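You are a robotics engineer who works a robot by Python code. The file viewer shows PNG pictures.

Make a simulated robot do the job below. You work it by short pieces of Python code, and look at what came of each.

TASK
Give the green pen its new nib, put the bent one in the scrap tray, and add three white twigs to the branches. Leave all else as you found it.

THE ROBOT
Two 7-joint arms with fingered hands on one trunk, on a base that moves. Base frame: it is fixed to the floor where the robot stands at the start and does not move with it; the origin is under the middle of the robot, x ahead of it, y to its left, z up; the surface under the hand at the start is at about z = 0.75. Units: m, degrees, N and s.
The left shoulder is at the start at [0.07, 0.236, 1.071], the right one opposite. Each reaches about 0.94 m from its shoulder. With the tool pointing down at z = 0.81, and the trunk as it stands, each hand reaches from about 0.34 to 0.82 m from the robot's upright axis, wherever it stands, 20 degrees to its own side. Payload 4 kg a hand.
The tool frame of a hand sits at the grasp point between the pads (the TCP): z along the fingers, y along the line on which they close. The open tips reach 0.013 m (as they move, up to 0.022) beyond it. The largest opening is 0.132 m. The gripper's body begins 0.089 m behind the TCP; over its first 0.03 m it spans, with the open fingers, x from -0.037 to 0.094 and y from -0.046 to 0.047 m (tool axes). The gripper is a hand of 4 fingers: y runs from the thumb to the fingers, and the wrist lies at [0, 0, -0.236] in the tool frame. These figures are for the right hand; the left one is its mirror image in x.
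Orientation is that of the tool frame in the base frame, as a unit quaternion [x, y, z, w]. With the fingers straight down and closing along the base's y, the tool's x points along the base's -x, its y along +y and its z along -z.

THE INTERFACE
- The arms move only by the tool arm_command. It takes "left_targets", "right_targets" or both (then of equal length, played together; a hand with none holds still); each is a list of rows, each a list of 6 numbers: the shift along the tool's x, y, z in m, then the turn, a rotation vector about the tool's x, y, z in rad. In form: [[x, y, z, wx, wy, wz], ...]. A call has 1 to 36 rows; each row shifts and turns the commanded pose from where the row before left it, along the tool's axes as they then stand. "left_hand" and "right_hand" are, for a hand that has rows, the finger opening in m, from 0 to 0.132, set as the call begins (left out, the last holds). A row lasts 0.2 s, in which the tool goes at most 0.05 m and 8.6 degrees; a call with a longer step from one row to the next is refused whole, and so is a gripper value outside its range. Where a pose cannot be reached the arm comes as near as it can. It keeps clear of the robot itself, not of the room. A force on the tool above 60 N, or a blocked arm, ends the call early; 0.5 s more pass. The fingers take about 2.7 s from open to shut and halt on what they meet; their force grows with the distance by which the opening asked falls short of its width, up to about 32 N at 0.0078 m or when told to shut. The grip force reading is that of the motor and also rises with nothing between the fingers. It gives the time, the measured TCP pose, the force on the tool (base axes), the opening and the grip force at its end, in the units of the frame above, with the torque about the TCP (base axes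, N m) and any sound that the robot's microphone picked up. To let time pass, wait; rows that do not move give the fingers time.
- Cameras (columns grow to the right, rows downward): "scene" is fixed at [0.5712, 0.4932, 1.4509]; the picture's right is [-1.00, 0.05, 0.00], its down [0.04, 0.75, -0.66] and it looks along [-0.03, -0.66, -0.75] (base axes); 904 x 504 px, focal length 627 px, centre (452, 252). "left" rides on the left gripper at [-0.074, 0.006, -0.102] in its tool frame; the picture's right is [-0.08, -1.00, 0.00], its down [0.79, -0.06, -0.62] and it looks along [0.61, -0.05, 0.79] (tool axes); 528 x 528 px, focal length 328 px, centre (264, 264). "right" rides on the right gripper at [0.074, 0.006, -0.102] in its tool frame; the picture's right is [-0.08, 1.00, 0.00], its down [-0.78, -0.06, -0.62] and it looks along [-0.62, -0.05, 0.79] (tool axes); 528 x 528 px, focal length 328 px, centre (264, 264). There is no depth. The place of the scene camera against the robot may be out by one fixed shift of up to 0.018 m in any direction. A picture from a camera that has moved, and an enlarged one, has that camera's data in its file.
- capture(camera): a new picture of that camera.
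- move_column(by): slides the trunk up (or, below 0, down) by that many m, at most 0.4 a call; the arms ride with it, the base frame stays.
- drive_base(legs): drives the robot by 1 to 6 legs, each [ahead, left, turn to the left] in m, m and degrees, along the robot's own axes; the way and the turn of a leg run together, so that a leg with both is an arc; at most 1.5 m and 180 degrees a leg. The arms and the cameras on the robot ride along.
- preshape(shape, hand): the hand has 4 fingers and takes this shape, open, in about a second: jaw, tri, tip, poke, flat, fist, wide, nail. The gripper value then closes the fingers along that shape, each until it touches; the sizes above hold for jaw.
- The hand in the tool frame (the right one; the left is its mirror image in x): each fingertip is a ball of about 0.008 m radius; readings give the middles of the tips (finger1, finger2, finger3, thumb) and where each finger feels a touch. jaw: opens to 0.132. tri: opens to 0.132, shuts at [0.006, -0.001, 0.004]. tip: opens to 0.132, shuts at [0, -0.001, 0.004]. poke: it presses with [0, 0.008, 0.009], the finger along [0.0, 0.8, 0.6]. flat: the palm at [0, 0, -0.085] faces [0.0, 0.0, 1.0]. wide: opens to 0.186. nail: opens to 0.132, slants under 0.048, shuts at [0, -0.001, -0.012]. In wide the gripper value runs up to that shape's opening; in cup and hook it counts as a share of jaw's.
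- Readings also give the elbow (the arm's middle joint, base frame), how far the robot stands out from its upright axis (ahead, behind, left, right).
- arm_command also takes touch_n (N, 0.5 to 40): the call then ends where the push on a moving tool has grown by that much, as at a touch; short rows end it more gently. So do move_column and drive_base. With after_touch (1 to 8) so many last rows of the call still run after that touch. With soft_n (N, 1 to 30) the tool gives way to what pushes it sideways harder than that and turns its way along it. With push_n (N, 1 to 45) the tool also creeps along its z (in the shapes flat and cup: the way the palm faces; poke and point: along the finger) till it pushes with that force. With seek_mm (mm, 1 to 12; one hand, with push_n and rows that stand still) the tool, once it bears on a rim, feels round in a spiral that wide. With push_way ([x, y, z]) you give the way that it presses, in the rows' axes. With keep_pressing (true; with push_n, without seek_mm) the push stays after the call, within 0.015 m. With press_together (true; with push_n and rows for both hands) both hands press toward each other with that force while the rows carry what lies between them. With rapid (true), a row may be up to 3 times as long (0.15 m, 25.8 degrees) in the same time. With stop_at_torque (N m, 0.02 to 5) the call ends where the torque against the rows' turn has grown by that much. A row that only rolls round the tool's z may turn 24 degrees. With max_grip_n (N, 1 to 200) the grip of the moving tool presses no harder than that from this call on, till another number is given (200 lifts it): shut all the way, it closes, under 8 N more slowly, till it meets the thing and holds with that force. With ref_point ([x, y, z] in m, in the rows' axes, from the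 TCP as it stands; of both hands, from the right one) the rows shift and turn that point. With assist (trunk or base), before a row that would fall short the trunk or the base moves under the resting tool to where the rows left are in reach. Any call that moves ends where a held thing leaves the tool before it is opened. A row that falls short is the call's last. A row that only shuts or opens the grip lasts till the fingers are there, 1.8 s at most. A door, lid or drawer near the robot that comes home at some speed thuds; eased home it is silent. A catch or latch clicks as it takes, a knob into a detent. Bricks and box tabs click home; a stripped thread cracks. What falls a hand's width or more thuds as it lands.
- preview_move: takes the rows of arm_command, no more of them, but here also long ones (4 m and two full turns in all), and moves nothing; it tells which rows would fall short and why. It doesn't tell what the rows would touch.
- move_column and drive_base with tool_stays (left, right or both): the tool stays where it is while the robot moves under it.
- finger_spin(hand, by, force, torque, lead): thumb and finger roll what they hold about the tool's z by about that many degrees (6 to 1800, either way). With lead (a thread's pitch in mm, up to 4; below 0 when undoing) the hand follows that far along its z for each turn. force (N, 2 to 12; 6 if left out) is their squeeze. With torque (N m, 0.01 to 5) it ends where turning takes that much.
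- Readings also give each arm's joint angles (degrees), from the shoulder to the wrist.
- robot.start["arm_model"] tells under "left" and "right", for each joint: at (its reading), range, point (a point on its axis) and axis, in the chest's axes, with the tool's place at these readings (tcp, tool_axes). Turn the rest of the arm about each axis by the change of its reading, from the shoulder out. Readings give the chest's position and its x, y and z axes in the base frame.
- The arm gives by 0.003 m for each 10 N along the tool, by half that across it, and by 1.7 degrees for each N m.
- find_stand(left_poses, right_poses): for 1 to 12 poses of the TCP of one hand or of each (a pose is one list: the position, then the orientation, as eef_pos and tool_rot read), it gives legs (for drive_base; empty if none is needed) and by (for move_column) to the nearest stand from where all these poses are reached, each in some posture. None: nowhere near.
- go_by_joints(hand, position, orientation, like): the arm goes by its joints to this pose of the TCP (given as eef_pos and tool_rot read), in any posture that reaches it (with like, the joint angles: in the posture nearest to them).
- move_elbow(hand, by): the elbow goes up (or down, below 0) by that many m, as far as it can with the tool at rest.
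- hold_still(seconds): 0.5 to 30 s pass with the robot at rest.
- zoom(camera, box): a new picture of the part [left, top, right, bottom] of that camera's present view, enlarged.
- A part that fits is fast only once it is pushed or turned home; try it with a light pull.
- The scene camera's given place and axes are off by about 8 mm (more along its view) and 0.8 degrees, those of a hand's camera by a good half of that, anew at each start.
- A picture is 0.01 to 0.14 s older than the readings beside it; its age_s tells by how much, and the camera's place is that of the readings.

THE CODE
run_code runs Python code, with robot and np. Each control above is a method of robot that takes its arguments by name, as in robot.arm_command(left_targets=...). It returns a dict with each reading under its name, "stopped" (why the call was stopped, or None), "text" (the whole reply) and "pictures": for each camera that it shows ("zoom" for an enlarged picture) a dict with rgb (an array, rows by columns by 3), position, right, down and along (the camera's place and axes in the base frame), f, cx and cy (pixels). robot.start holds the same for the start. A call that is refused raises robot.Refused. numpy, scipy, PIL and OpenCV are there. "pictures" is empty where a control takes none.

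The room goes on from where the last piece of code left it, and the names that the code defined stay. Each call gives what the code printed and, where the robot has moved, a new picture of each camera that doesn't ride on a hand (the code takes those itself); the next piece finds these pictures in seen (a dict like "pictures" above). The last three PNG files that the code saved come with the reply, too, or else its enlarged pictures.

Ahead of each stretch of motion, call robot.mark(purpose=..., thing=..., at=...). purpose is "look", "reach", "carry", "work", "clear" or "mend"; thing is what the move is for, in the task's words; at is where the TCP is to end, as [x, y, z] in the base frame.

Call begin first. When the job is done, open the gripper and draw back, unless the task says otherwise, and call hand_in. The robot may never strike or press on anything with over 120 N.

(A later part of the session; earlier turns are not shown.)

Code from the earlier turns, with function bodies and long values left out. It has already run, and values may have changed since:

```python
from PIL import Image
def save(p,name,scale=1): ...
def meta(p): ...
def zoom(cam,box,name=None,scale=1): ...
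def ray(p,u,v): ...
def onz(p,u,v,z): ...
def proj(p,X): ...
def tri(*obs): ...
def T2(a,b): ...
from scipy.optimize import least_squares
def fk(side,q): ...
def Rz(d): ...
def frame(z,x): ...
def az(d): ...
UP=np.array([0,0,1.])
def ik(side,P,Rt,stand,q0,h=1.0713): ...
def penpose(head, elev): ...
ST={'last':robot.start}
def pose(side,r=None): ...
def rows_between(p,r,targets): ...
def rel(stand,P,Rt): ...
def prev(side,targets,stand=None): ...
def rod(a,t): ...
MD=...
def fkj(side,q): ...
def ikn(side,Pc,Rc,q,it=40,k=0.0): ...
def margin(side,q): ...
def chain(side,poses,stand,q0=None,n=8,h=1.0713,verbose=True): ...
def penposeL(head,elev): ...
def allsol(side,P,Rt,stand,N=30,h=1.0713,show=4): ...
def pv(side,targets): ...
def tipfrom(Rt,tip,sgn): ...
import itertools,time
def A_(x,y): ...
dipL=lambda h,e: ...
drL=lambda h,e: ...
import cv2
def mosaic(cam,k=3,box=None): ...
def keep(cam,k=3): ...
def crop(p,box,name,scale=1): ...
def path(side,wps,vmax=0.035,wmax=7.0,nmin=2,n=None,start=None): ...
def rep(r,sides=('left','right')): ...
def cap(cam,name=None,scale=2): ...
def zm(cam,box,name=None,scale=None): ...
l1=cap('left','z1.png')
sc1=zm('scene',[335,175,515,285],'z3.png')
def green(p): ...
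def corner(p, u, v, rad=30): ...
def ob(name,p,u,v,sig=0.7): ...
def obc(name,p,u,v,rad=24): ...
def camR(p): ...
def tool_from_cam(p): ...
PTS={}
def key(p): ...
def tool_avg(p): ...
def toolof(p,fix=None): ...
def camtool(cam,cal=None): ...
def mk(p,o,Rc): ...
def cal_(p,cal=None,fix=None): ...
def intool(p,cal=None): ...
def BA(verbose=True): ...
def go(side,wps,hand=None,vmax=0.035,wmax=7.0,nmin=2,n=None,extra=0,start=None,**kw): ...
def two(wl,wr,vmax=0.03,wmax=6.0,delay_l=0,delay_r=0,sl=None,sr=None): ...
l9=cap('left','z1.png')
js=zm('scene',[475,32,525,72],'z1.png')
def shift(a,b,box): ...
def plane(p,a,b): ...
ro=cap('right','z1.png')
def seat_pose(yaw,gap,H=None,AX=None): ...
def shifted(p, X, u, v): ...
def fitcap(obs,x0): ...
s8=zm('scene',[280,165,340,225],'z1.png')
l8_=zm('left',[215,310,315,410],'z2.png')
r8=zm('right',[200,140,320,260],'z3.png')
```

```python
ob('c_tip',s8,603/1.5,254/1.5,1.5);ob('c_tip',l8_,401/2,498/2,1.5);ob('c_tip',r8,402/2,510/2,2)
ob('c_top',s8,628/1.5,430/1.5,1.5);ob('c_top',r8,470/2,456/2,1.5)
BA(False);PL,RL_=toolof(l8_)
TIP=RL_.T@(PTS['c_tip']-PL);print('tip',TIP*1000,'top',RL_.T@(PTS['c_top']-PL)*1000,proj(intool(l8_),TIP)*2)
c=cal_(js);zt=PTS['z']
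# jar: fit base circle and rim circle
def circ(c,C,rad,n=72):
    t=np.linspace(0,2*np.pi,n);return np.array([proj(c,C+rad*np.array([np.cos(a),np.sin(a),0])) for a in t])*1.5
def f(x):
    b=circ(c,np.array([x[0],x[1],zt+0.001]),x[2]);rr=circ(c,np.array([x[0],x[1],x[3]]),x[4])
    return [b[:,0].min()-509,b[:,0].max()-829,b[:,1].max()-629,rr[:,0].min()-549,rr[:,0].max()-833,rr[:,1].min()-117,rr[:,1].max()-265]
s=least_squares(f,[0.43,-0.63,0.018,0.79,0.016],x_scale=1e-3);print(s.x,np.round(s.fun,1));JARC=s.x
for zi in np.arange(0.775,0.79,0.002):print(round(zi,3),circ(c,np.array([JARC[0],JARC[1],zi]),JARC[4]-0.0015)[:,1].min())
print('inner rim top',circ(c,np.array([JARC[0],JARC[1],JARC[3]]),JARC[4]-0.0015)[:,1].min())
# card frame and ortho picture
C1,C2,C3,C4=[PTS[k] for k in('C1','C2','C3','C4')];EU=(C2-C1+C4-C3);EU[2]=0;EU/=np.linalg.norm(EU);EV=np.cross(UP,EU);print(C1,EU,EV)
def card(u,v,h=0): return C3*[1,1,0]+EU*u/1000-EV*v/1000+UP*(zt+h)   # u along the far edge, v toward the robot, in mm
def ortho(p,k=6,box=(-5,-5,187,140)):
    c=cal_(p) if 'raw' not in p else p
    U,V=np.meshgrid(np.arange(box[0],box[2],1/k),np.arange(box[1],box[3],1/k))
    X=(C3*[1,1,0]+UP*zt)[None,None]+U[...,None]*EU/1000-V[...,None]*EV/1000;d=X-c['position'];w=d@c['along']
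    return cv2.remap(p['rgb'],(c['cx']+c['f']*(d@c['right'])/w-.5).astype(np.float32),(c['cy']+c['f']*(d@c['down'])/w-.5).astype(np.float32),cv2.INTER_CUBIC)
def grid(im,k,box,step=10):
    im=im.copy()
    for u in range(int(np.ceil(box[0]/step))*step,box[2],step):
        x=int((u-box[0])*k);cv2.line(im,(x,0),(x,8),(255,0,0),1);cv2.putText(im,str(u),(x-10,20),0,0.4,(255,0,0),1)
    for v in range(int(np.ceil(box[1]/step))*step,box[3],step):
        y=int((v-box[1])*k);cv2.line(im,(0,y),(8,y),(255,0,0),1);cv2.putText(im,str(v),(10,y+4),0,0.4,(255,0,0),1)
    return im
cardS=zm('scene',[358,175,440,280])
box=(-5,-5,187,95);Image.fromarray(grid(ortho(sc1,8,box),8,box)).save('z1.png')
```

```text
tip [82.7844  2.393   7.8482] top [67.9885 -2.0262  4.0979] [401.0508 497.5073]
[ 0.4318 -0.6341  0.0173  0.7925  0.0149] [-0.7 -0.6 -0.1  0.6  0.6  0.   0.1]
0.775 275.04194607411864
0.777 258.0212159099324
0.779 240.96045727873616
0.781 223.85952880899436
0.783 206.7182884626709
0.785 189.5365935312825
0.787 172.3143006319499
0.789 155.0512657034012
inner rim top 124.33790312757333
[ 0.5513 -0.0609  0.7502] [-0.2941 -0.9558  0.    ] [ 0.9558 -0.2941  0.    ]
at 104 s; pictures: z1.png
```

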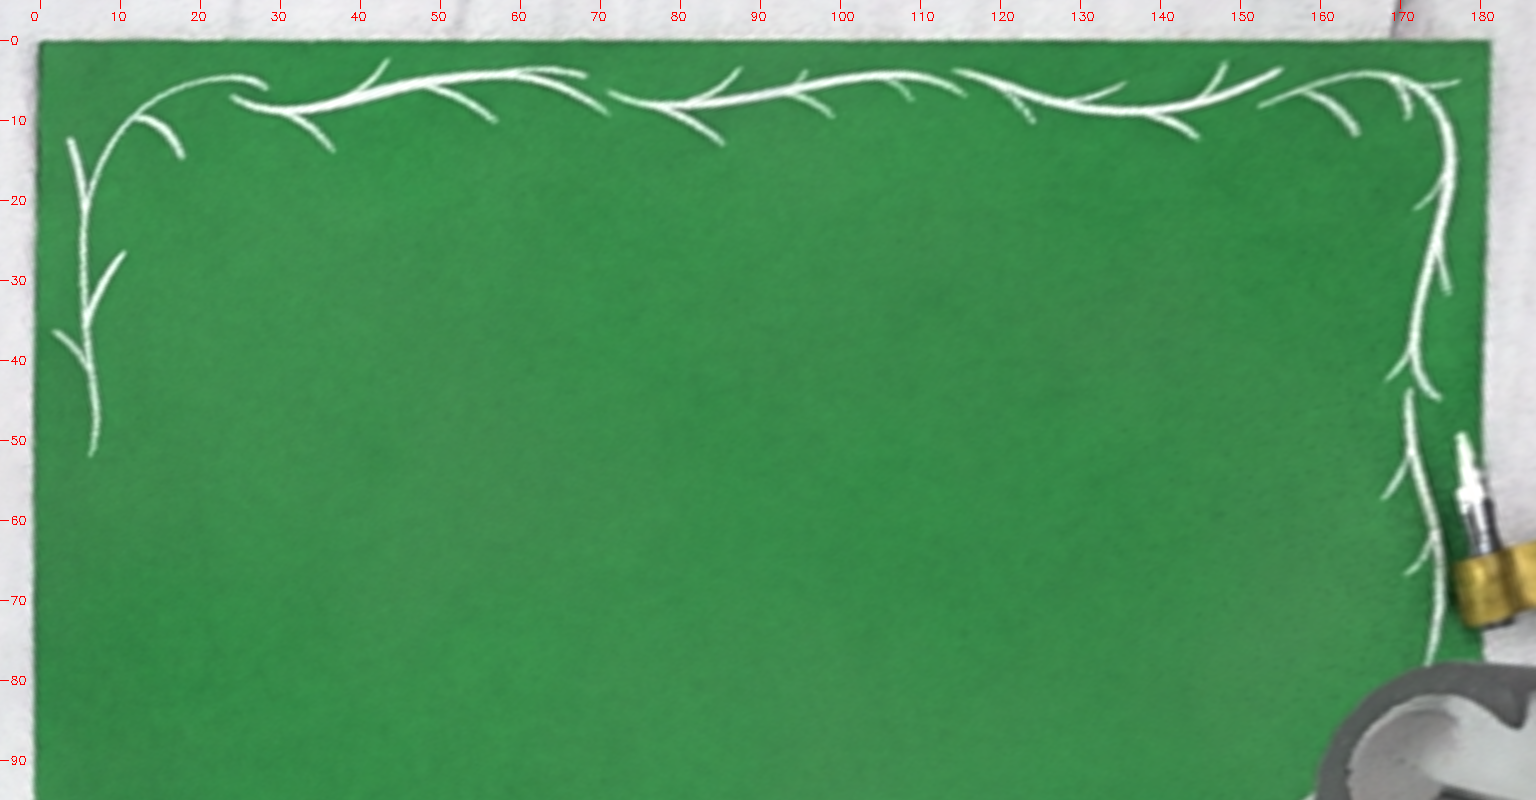

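```python
def at_tip(X,h,e):
    Rt=penposeL(h,e);return np.array(X)-Rt@TIP,Rt
JT=np.array([JARC[0],JARC[1],0.7805])
qnow=np.array(ST['last']['left_joint angles']);BNOW=(0.2018,0.1511,29.5)
PB=np.array([0.498,-0.095,0.765])
def ride(P,Rt,st):
    p,r_=rel(BNOW,P,Rt);return Rz(st[2])@p+[st[0],st[1],0],Rz(st[2])@r_
def plan(st,hd,hw,sg,ed=72,ew=55):
    P0,R0=ride(*toolof(l8_),st);Pd,Rd=at_tip(JT+UP*0.04,hd,ed)
    zm_=R0[:,2]+Rd[:,2];zm_/=np.linalg.norm(zm_);Rm=frame(zm_,sg*np.cross(UP,zm_))
    return [('mid',(P0+Pd)/2+UP*0.04,Rm),('hov',Pd,Rd),('dip',*at_tip(JT,hd,ed)),('up',*at_tip(JT+UP*0.06,hd,ed)),('T3',*at_tip(card(130,8),hw,ew)),('T1',*at_tip(card(40,8),hw,ew)),('lift',PB+UP*0.08,frame(-UP,az(200 if sg>0 else 290))),('pen',PB,frame(-UP,az(249)))]
t0=time.time();out=[]
for x,y,hd0 in itertools.product([-0.02,0.05,0.12],[-0.2,-0.1,0.0],[-20,-32,-45]):
    if A_(x,y)>-0.27:continue
    for hd,hw,sg in itertools.product([-70,-95],[-35,-60],[1,-1]):
        st=(x,y,hd0);q,res=chain('left',plan(st,hd,hw,sg),st,q0=qnow,n=3,verbose=False)
        out.append((round(max(a for a,b in res)*1000),-round(min(b for a,b in res)),st,hd,hw,sg,[round(b) for a,b in res]))
out.sort(key=lambda o:(o[0]>1,o[1],o[0]))
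for o in out[:25]:print(o)
print(time.time()-t0)
```

```text
(0, -10, (-0.02, -0.1, -20), -95, -35, -1, [21, 12, 10, 11, 22, 19, 11, 14])
(0, -9, (0.05, -0.1, -20), -95, -35, -1, [20, 10, 9, 10, 24, 21, 11, 15])
(0, -9, (0.05, 0.0, -32), -95, -35, -1, [21, 11, 9, 10, 26, 22, 9, 15])
(0, -8, (-0.02, -0.1, -20), -70, -35, -1, [19, 9, 8, 8, 27, 19, 11, 14])
(0, -8, (-0.02, 0.0, -32), -95, -35, -1, [22, 12, 10, 11, 23, 28, 8, 13])
(0, -7, (-0.02, -0.2, -20), -70, -35, -1, [22, 22, 20, 21, 20, 7, 8, 9])
(0, -7, (-0.02, -0.2, -20), -95, -35, -1, [23, 12, 10, 11, 13, 7, 8, 9])
(0, -7, (-0.02, -0.1, -32), -70, -35, -1, [23, 23, 22, 23, 27, 15, 7, 8])
(0, -7, (-0.02, -0.1, -32), -95, -35, -1, [24, 15, 14, 15, 18, 15, 7, 8])
(0, -7, (-0.02, 0.0, -32), -70, -35, -1, [21, 8, 7, 8, 28, 27, 8, 13])
(0, -7, (0.05, -0.2, -20), -95, -35, -1, [22, 13, 10, 12, 16, 8, 7, 9])
(0, -7, (0.05, -0.1, -32), -70, -35, -1, [21, 19, 17, 18, 16, 12, 7, 8])
(0, -7, (0.05, -0.1, -32), -95, -35, -1, [23, 17, 15, 16, 16, 12, 7, 8])
(0, -7, (0.12, 0.0, -32), -95, -35, -1, [19, 8, 7, 7, 12, 12, 10, 10])
(0, -6, (0.05, -0.2, -20), -70, -35, -1, [21, 18, 16, 17, 15, 8, 6, 9])
(0, -6, (0.12, -0.1, -20), -95, -35, -1, [18, 8, 6, 7, 17, 10, 6, 6])
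(0, -5, (-0.02, 0.0, -45), -70, -35, -1, [25, 27, 24, 25, 29, 23, 5, 7])
(0, -5, (-0.02, 0.0, -45), -95, -35, -1, [26, 17, 16, 17, 21, 23, 5, 7])
(0, -5, (0.05, -0.1, -20), -70, -35, -1, [16, 6, 5, 6, 24, 21, 11, 15])
(0, -5, (0.05, 0.0, -32), -70, -35, -1, [18, 5, 5, 5, 24, 22, 9, 15])
(0, -5, (0.05, 0.0, -45), -70, -35, -1, [23, 22, 21, 22, 18, 12, 5, 9])
(0, -5, (0.05, 0.0, -45), -95, -35, -1, [25, 19, 18, 19, 19, 12, 5, 9])
(0, -4, (0.05, 0.0, -32), -70, -60, -1, [18, 5, 5, 5, 16, 4, 10, 15])
(0, -4, (0.05, 0.0, -32), -95, -60, -1, [21, 11, 9, 10, 16, 4, 10, 15])
(0, -4, (0.12, 0.0, -32), -95, -60, -1, [19, 8, 7, 7, 19, 7, 4, 10])
27.885711193084717
at 104 s; pictures: none, as the robot has not moved
```

```python
s0=cap('scene','s_now.png',1.5)
l0=cap('left','l_now.png',1.5)
r0=cap('right','r_now.png',1.5)
```

```text
at 104 s; pictures: s_now.png, l_now.png, r_now.png
```

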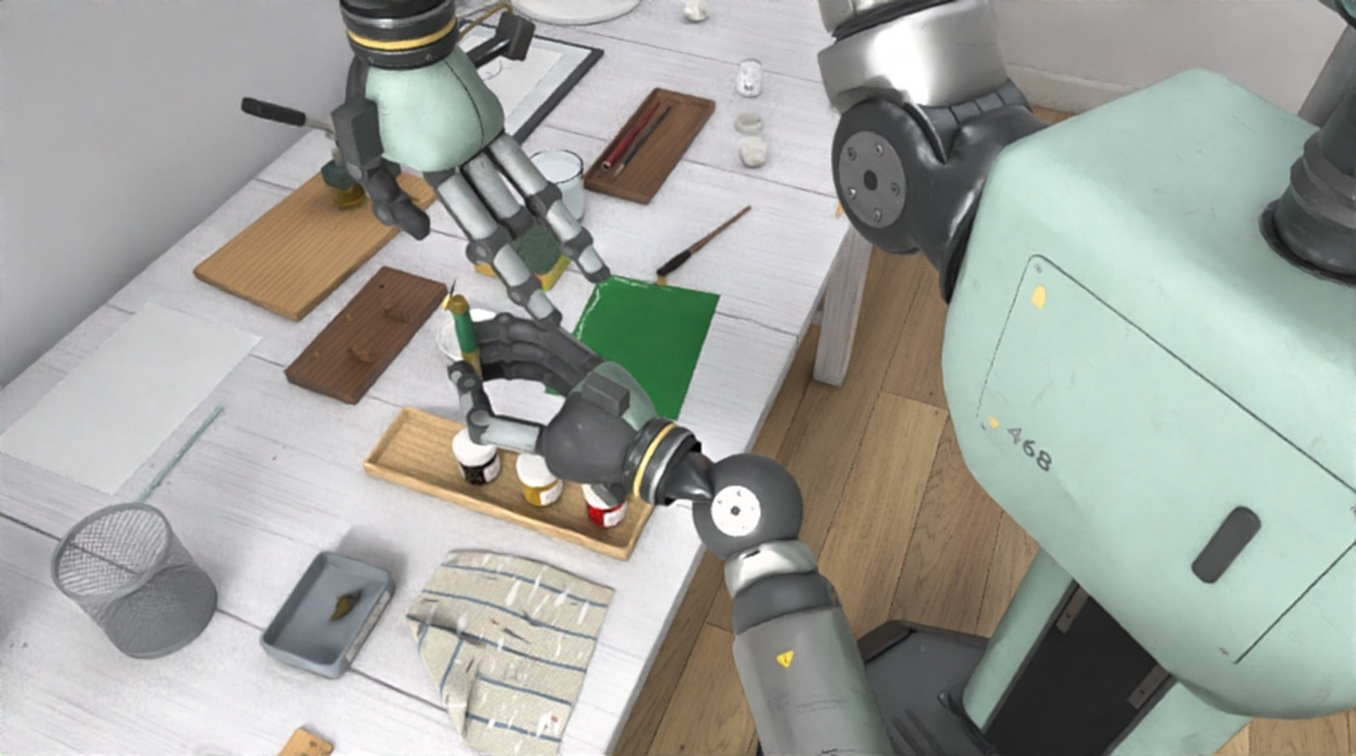

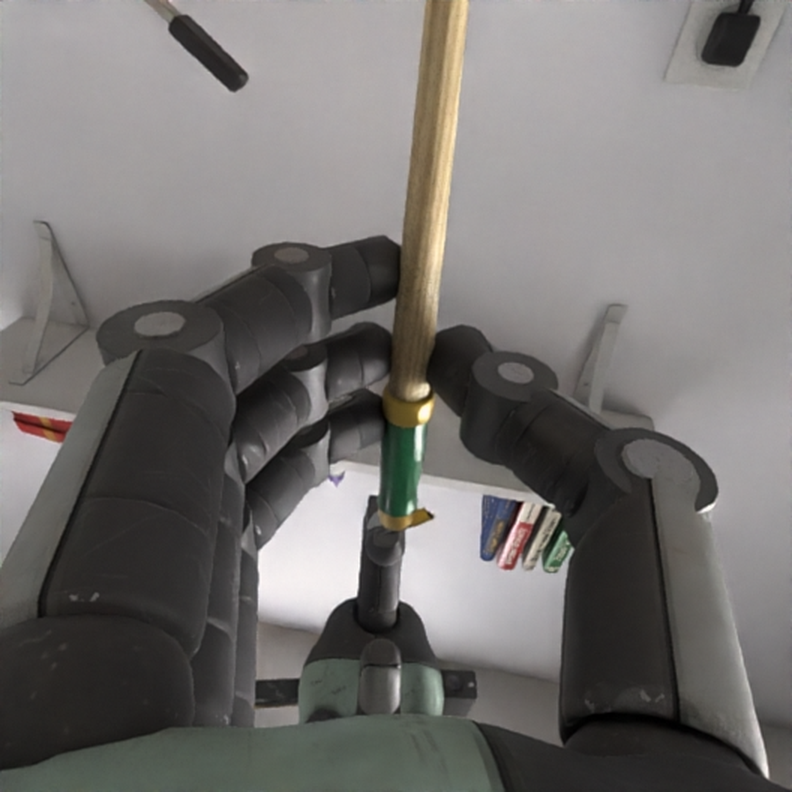

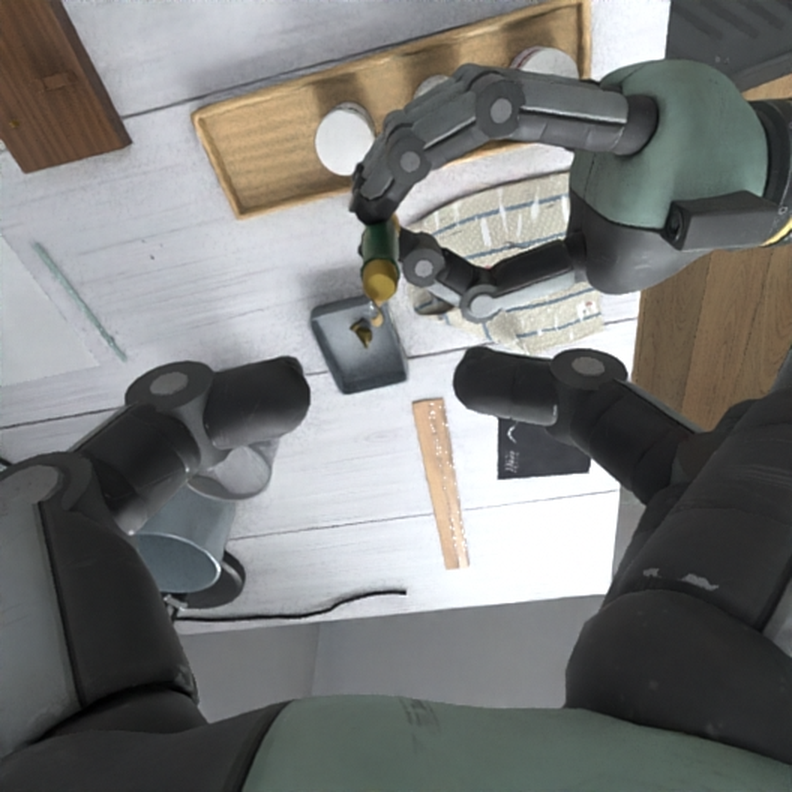

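```python
from PIL import Image
box=(-5,-5,187,140)
im=grid(ortho(cardS,6,box),6,box)
Image.fromarray(im).save('cardS_o.png')
Image.fromarray(cardS['rgb']).save('cardS.png')
j0=zm('scene',[460,25,540,125],'jar_now.png')
print(zt,EU,EV,C3)
```

```text
0.750199344029781 [-0.2941 -0.9558  0.    ] [ 0.9558 -0.2941  0.    ] [ 0.6798 -0.1009  0.7502]
at 104 s; pictures: cardS_o.png, cardS.png, jar_now.png
```

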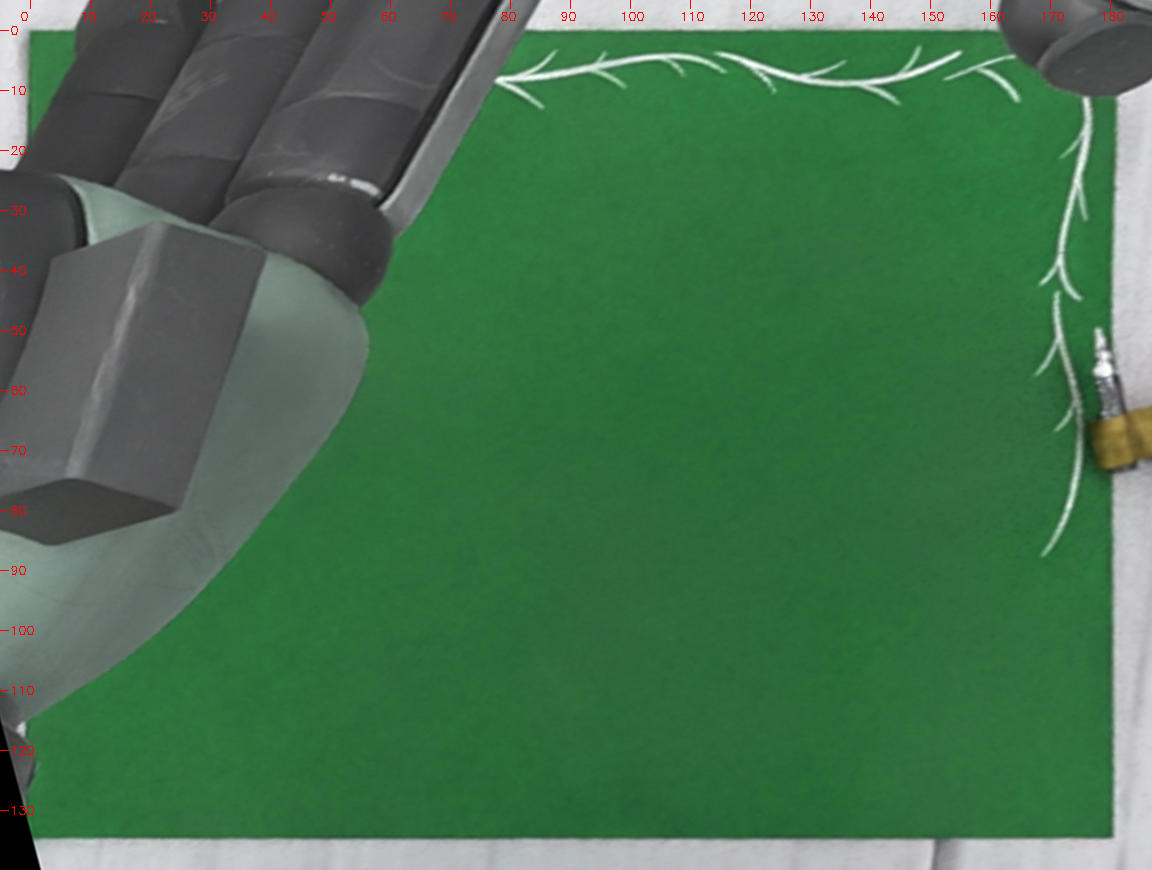

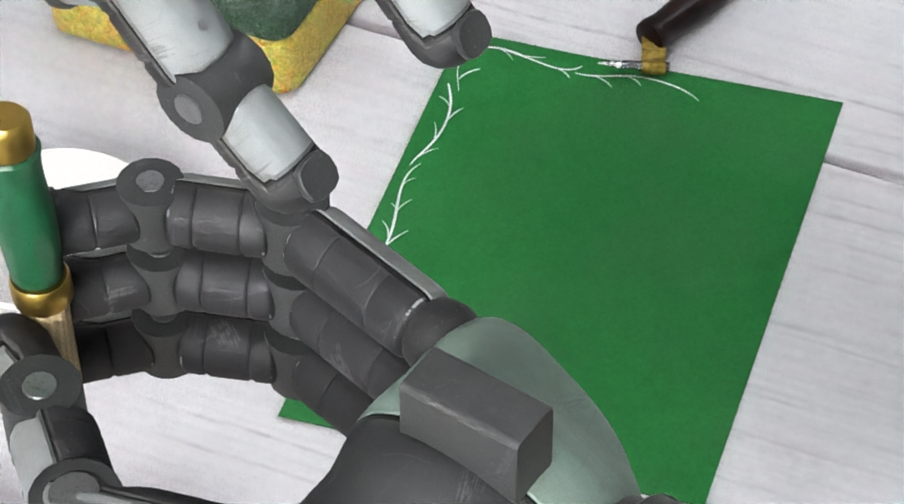

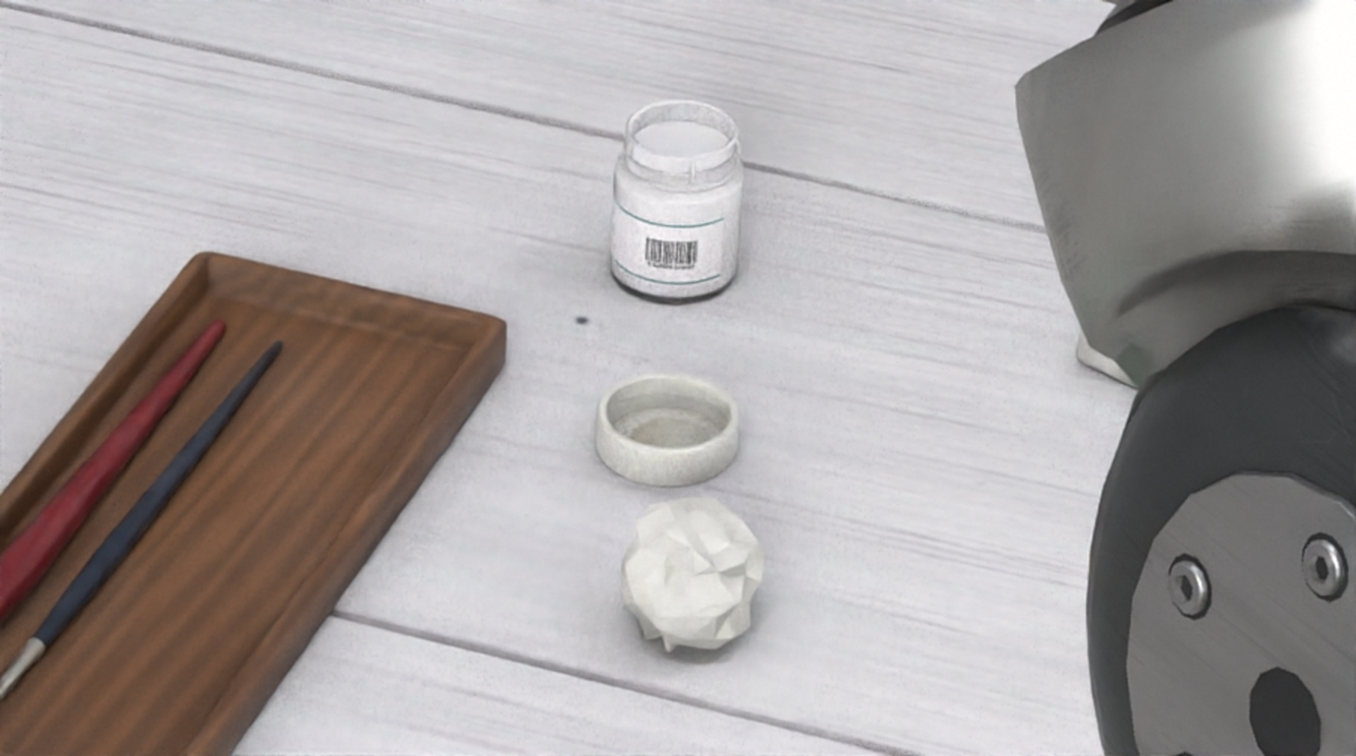

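```python
print(MD['left']['rg'].T)
qL=np.array(ST['last']['left_joint angles']);qR=np.array(ST['last']['right_joint angles'])
for st,hd,hw in [((0.05,-0.1,-20),-75,-40),((0.05,-0.1,-32),-75,-40),((0.08,-0.04,-32),-80,-45)]:
    print(st,hd,hw,round(A_(*st[:2]),3))
    chain('left',plan(st,hd,hw,-1),st,q0=qL)
a=zm('scene',[280,175,335,235],'nib_s.png')
b=zm('right',[215,160,295,240],'nib_r.png')
```

```text
[[ -66.  -23. -147.    2.  -84. -115. -172.]
 [ 170.  147.  147.  144.   84.  115.  172.]]
(0.05, -0.1, -20) -75 -40 -0.368
left  mid     err 0 worst 0 marg 18 q [  76.   -5.  -95.   99.    5.  -46. -102.] elbow [ 0.49 -0.07  0.99]
left  hov     err 0 worst 0 marg 8 q [ 103.  -15. -116.   82.   -7.  -33. -145.] elbow [ 0.45 -0.12  1.13]
left  dip     err 0 worst 0 marg 6 q [  99.  -17. -120.   80.   -3.  -34. -149.] elbow [ 0.45 -0.13  1.11]
left  up      err 0 worst 0 marg 7 q [ 105.  -15. -114.   83.  -10.  -32. -144.] elbow [ 0.45 -0.12  1.15]
left  T3      err 0 worst 0 marg 15 q [  98.   40. -111.  119.  -34.  -45. -140.] elbow [0.53 0.19 1.1 ]
left  T1      err 0 worst 0 marg 16 q [  96.   57. -110.  122.  -27.  -38. -156.] elbow [0.49 0.29 1.08]
left  lift    err 0 worst 0 marg 11 q [ 126.   35. -117.  126.  -69.   21.   38.] elbow [0.49 0.18 1.24]
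left  pen     err 0 worst 0 marg 15 q [ 113.   35. -117.  125.  -69.    8.   -5.] elbow [0.52 0.17 1.18]
(0.05, -0.1, -32) -75 -40 -0.368
left  mid     err 0 worst 0 marg 20 q [  78.    3.  -96.  106.    8.  -50. -102.] elbow [ 0.51 -0.12  1.  ]
left  hov     err 0 worst 0 marg 21 q [ 106.   -2. -120.   93.   -9.  -40. -141.] elbow [ 0.49 -0.15  1.16]
left  dip     err 0 worst 0 marg 19 q [ 103.   -4. -124.   91.   -4.  -42. -144.] elbow [ 0.49 -0.16  1.13]
left  up      err 0 worst 0 marg 19 q [ 108.   -2. -118.   94.  -12.  -39. -139.] elbow [ 0.49 -0.14  1.17]
left  T3      err 0 worst 0 marg 16 q [  92.   59. -104.  128.  -40.  -50. -141.] elbow [0.55 0.2  1.07]
left  T1      err 0 worst 0 marg 12 q [  84.   78.  -98.  131.  -29.  -42. -160.] elbow [0.49 0.29 1.06]
left  lift    err 0 worst 0 marg 5 q [ 131.   52. -121.  136.  -75.   19.   42.] elbow [0.53 0.19 1.21]
left  pen     err 0 worst 0 marg 8 q [ 115.   53. -119.  135.  -73.    5.   -0.] elbow [0.55 0.17 1.16]
(0.08, -0.04, -32) -80 -45 -0.365
left  mid     err 0 worst 0 marg 19 q [  78.   -1.  -95.  100.    6.  -46. -101.] elbow [ 0.53 -0.08  1.  ]
left  hov     err 0 worst 0 marg 13 q [ 103.  -10. -119.   80.   -8.  -32. -144.] elbow [ 0.49 -0.13  1.14]
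left  dip     err 0 worst 0 marg 11 q [  99.  -12. -122.   78.   -3.  -33. -147.] elbow [ 0.49 -0.13  1.11]
left  up      err 0 worst 0 marg 12 q [ 105.  -10. -117.   81.  -10.  -31. -142.] elbow [ 0.49 -0.12  1.15]
left  T3      err 0 worst 0 marg 19 q [  94.   48. -106.  125.  -42.  -51. -136.] elbow [0.6  0.19 1.08]
left  T1      err 0 worst 0 marg 13 q [  88.   68. -102.  131.  -32.  -45. -155.] elbow [0.56 0.3  1.06]
left  lift    err 0 worst 0 marg 8 q [ 128.   40. -116.  134.  -70.   20.   53.] elbow [0.57 0.17 1.23]
left  pen     err 0 worst 0 marg 10 q [ 114.   40. -117.  133.  -70.    6.   11.] elbow [0.59 0.15 1.17]
at 104 s; pictures: nib_s.png, nib_r.png
```

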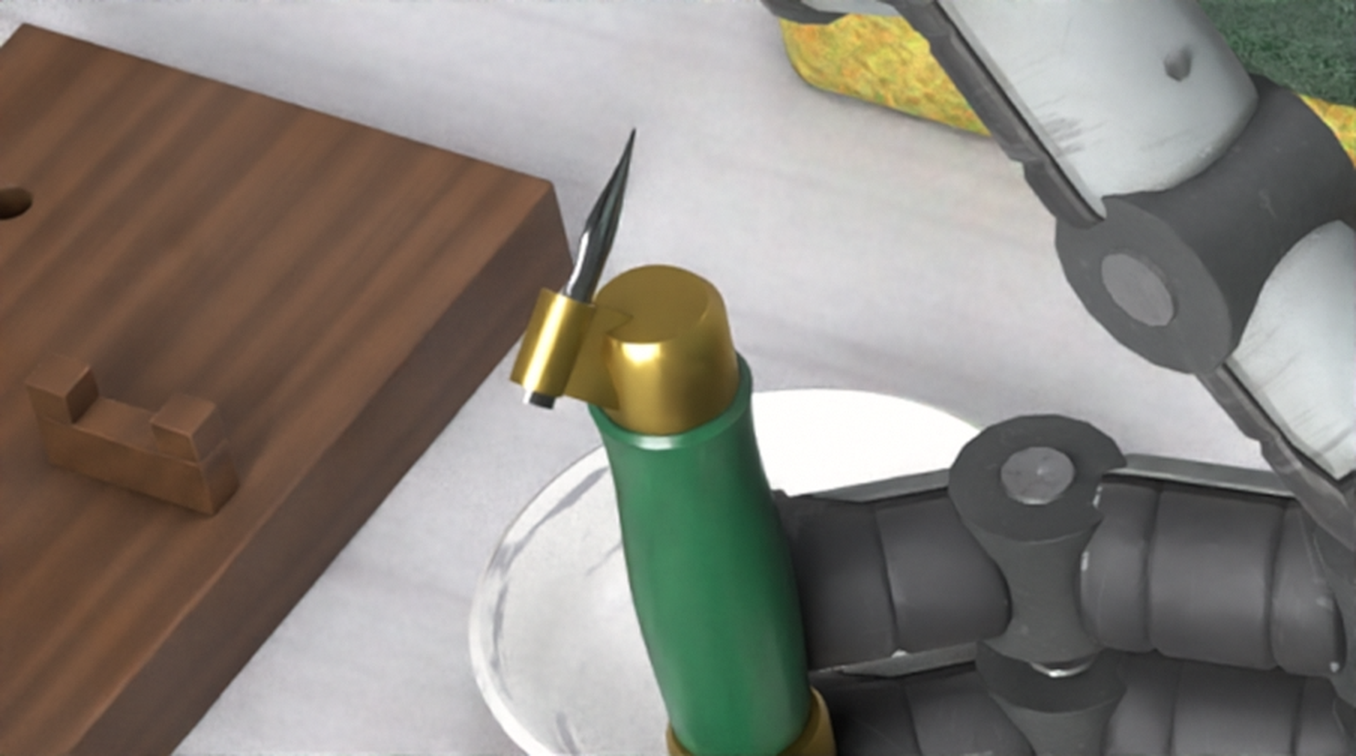

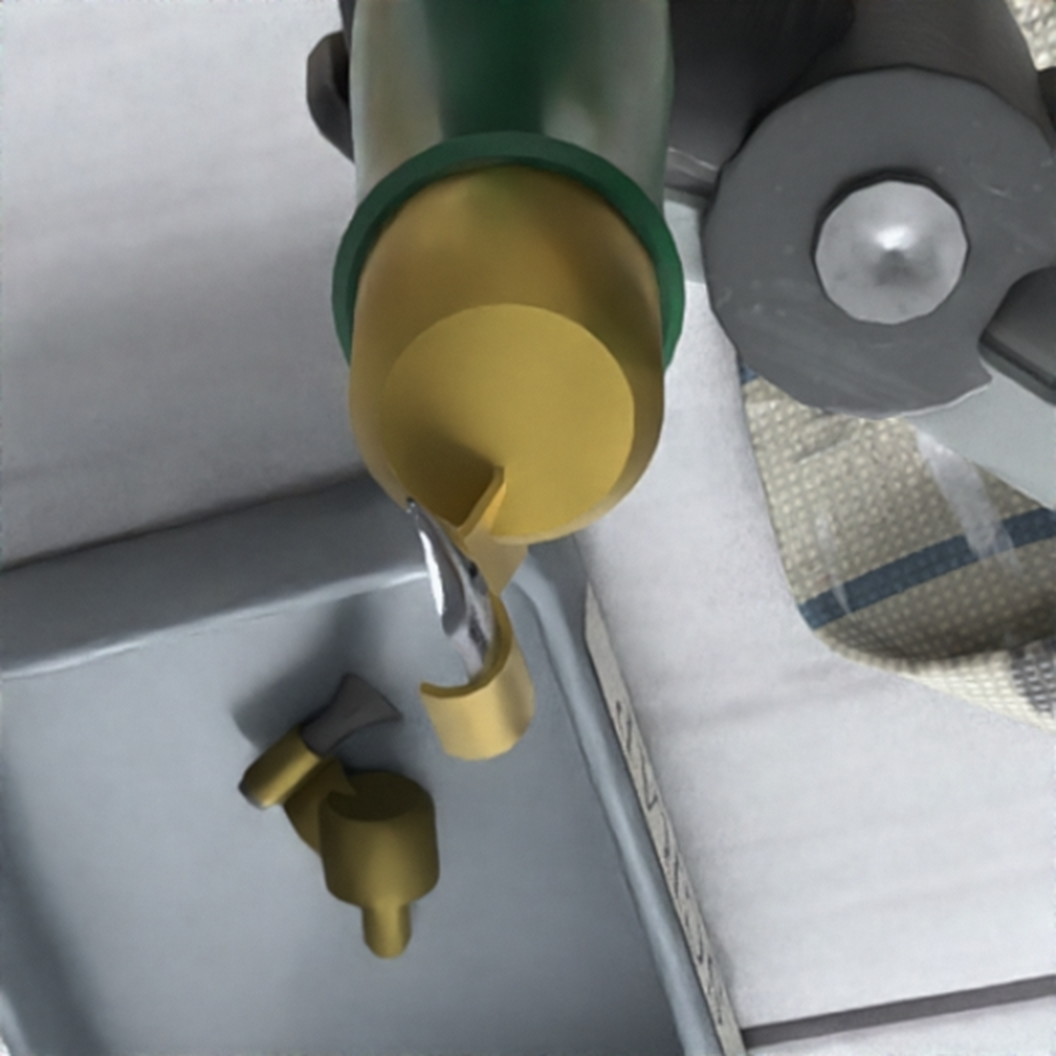

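```python
S2=(0.06,-0.08,-27.);HD=-75;HW=-40
def back(P,Rt,st=None):   # a pose wanted at stand st, as seen from the present stand
    p,r_=rel(st or S2,P,Rt);return Rz(BNOW[2])@p+[BNOW[0],BNOW[1],0],Rz(BNOW[2])@r_
RP=(np.array([0.14,-0.80,1.0]),frame(-UP,az(215)))
print('right park now-frame',back(*RP)[0])
chain('right',[('park',*RP)],S2,q0=qR)
pl=plan(S2,HD,HW,-1);pl=pl[:6]+[('lift',PB+UP*0.08,frame(-UP,az(235))),pl[7]]
chain('left',pl,S2,q0=qL)
tl=[back(P,Rt) for n,P,Rt in pl];tr=[back(*RP)]*len(tl)
res=robot.preview_move(left_targets=rows_between(*pose('left'),tl),right_targets=rows_between(*pose('right'),tr));print(res['text'])
c=cal_(s0)
for uv in [(1050,75),(1240,115),(826,382)]: print(uv,onz(c,uv[0]/1.5,uv[1]/1.5,0))
Image.fromarray(robot.start['pictures']['scene']['rgb']).resize((1356,756)).save('s_start.png')
```

```text
right park now-frame [ 0.8464 -0.1796  1.    ]
right park    err 0 worst 0 marg 7 q [ -7. 139. -14.  87. -69.  50. -58.] elbow [-0.04 -0.55  1.33]
left  mid     err 0 worst 0 marg 19 q [  77.   -2.  -96.  101.    6.  -48. -102.] elbow [ 0.51 -0.09  0.99]
left  hov     err 0 worst 0 marg 12 q [ 104.  -11. -117.   84.  -10.  -36. -142.] elbow [ 0.48 -0.13  1.14]
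left  dip     err 0 worst 0 marg 11 q [ 100.  -12. -121.   82.   -5.  -38. -145.] elbow [ 0.48 -0.14  1.11]
left  up      err 0 worst 0 marg 11 q [ 106.  -11. -115.   85.  -12.  -35. -141.] elbow [ 0.48 -0.13  1.15]
left  T3      err 0 worst 0 marg 19 q [  94.   47. -106.  123.  -41.  -50. -136.] elbow [0.56 0.19 1.08]
left  T1      err 0 worst 0 marg 16 q [  90.   65. -104.  128.  -31.  -44. -154.] elbow [0.52 0.29 1.07]
left  lift    err 0 worst 0 marg 10 q [ 128.   41. -117.  132.  -71.   20.  -11.] elbow [0.53 0.18 1.23]
left  pen     err 0 worst 0 marg 12 q [ 114.   41. -118.  130.  -70.    6.    2.] elbow [0.55 0.17 1.17]
every row is in reach
left fingertips at the last pose, as now bent (base frame): [[0.436, 0.523, 0.761], [0.448, 0.503, 0.761], [0.462, 0.485, 0.761], [0.467, 0.517, 0.763]]
right fingertips at the last pose, as now bent (base frame): [[0.746, -0.204, 1.013], [0.823, -0.179, 1.012], [0.749, -0.158, 1.008], [0.875, -0.177, 1.014]]
(1050, 75) [-0.6022 -1.9259  0.    ]
(1240, 115) [-1.0637 -1.7026  0.    ]
(826, 382) [ 0.2176 -0.7641  0.    ]
at 104 s; pictures: scene, s_start.png
```

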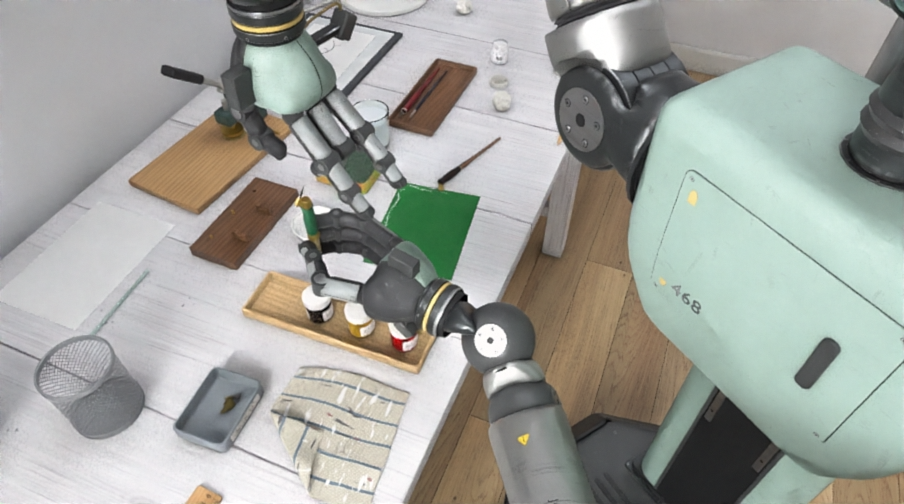

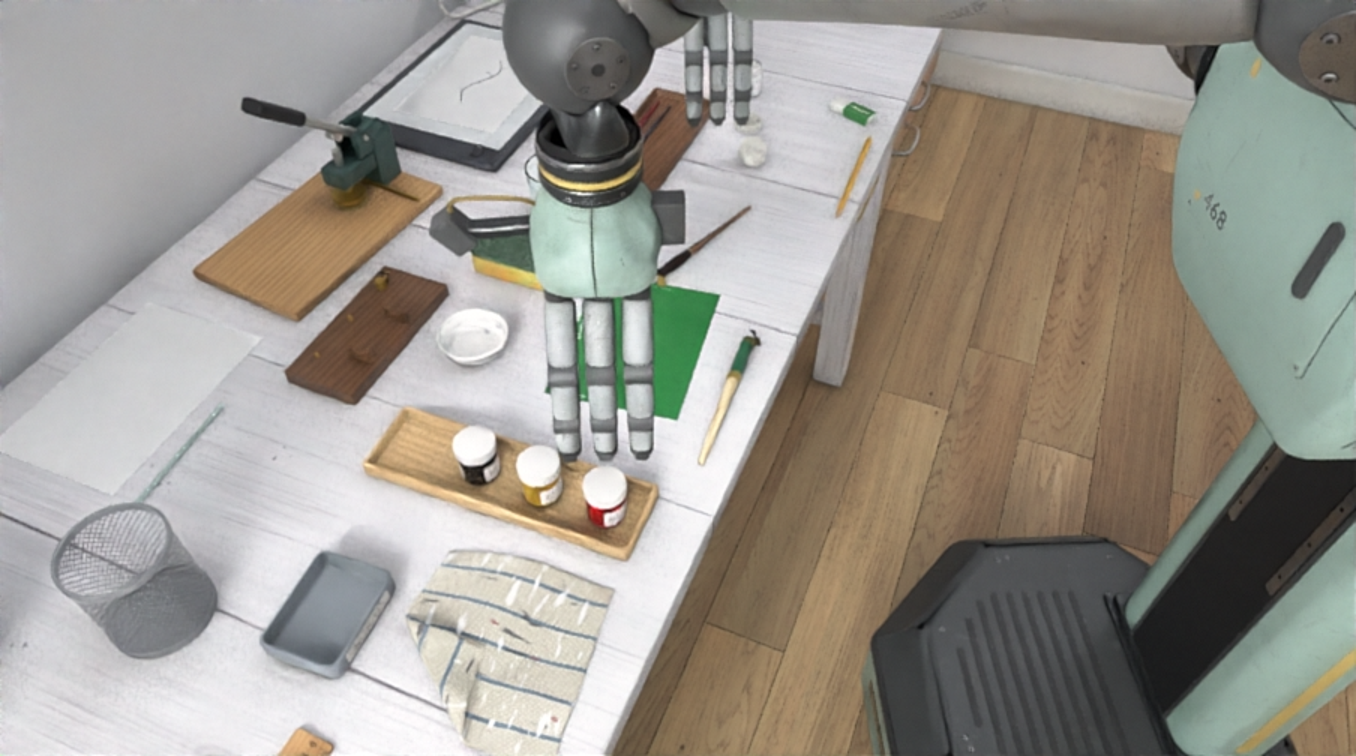

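```python
a=zm('scene',[300,0,480,100],'disc.png')
print(onz(c,385,3,0.76))
pics=[(k,v) for k,v in globals().items() if isinstance(v,dict) and 'rgb' in v and 'along' in v and v.get('f',0)<340]
for k,v in pics: print(k,np.round(v['position'],2),np.round(v['along'],2))
print(robot.start['pictures'].keys())
```

```text
[ 0.6719 -0.8691  0.76  ]
L0 [0.68 0.07 1.07] [-0.62 -0.05 -0.79]
R0 [ 0.43 -0.36  1.04] [ 0.62 -0.05 -0.79]
l1 [ 0.52 -0.03  0.93] [-0.17 -0.59 -0.79]
l2 [ 0.52 -0.02  0.87] [-0.17 -0.59 -0.79]
l3 [ 0.52 -0.02  0.87] [-0.17 -0.6  -0.79]
l4 [ 0.52 -0.02  0.89] [-0.17 -0.59 -0.79]
l5 [ 0.52 -0.02  0.89] [-0.17 -0.59 -0.79]
l6 [ 0.52 -0.02  0.85] [-0.17 -0.59 -0.79]
l7 [ 0.52 -0.02  0.85] [-0.17 -0.59 -0.79]
l8 [ 0.52 -0.02  0.88] [-0.17 -0.59 -0.79]
l9 [ 0.33 -0.28  0.85] [ 0.4  -0.68  0.61]
r9 [ 0.3  -0.4   1.15] [ 0.57  0.24 -0.79]
lf [0.62 0.06 0.84] [ 0.69 -0.4   0.61]
rm [0.8  0.07 0.88] [ 0.27  0.55 -0.79]
rn [0.8  0.07 0.89] [ 0.27  0.56 -0.79]
ro [ 0.89 -0.18  0.93] [-0.27 -0.56 -0.79]
rv [ 0.89 -0.17  0.9 ] [-0.28 -0.55 -0.79]
l0 [0.62 0.06 0.84] [ 0.65 -0.37  0.67]
r0 [ 0.66 -0.04  1.13] [ 0.39  0.49 -0.78]
dict_keys(['scene', 'right', 'left'])
at 104 s; pictures: disc.png
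```

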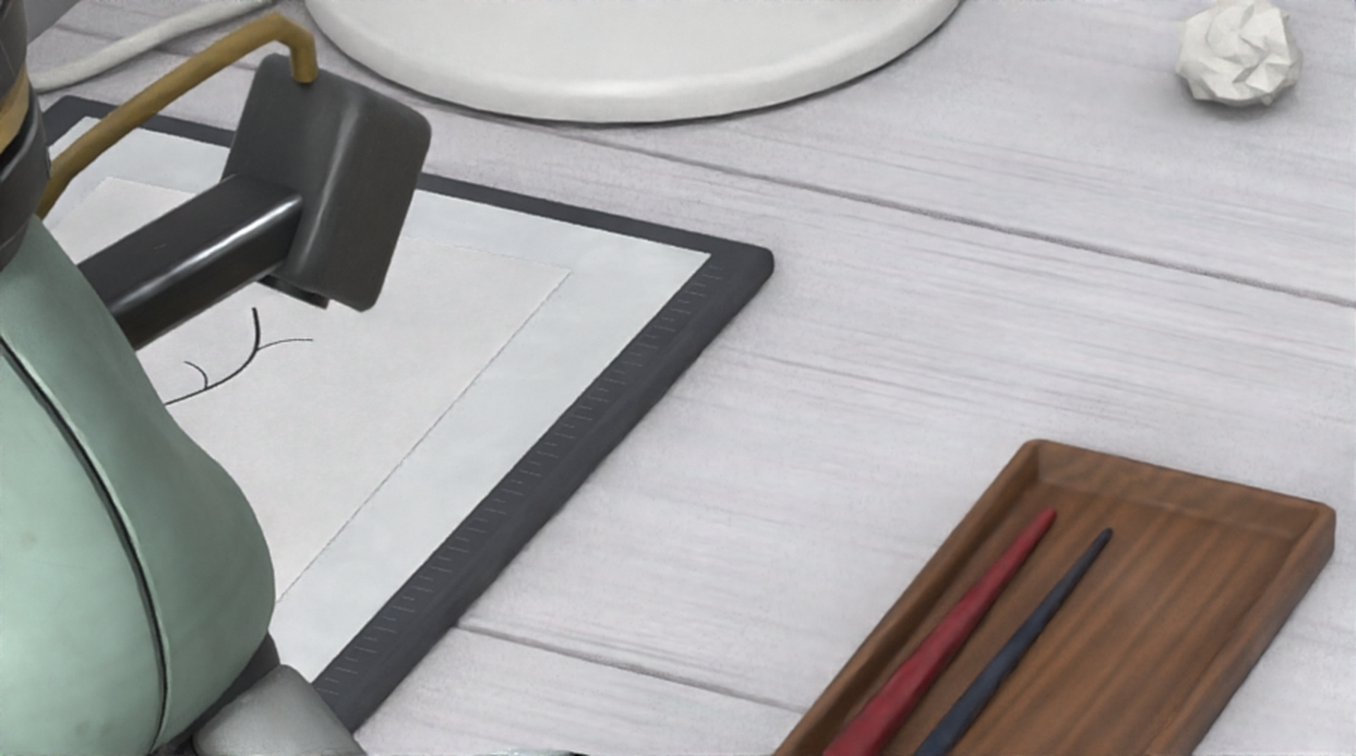

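```python
Image.fromarray(np.hstack([l9['rgb'],ro['rgb'],l1['rgb']])).save('old3.png')
Image.fromarray(l9['rgb']).resize((1056,1056),Image.LANCZOS).save('l9b.png')
```

```text
at 104 s; pictures: old3.png, l9b.png
```

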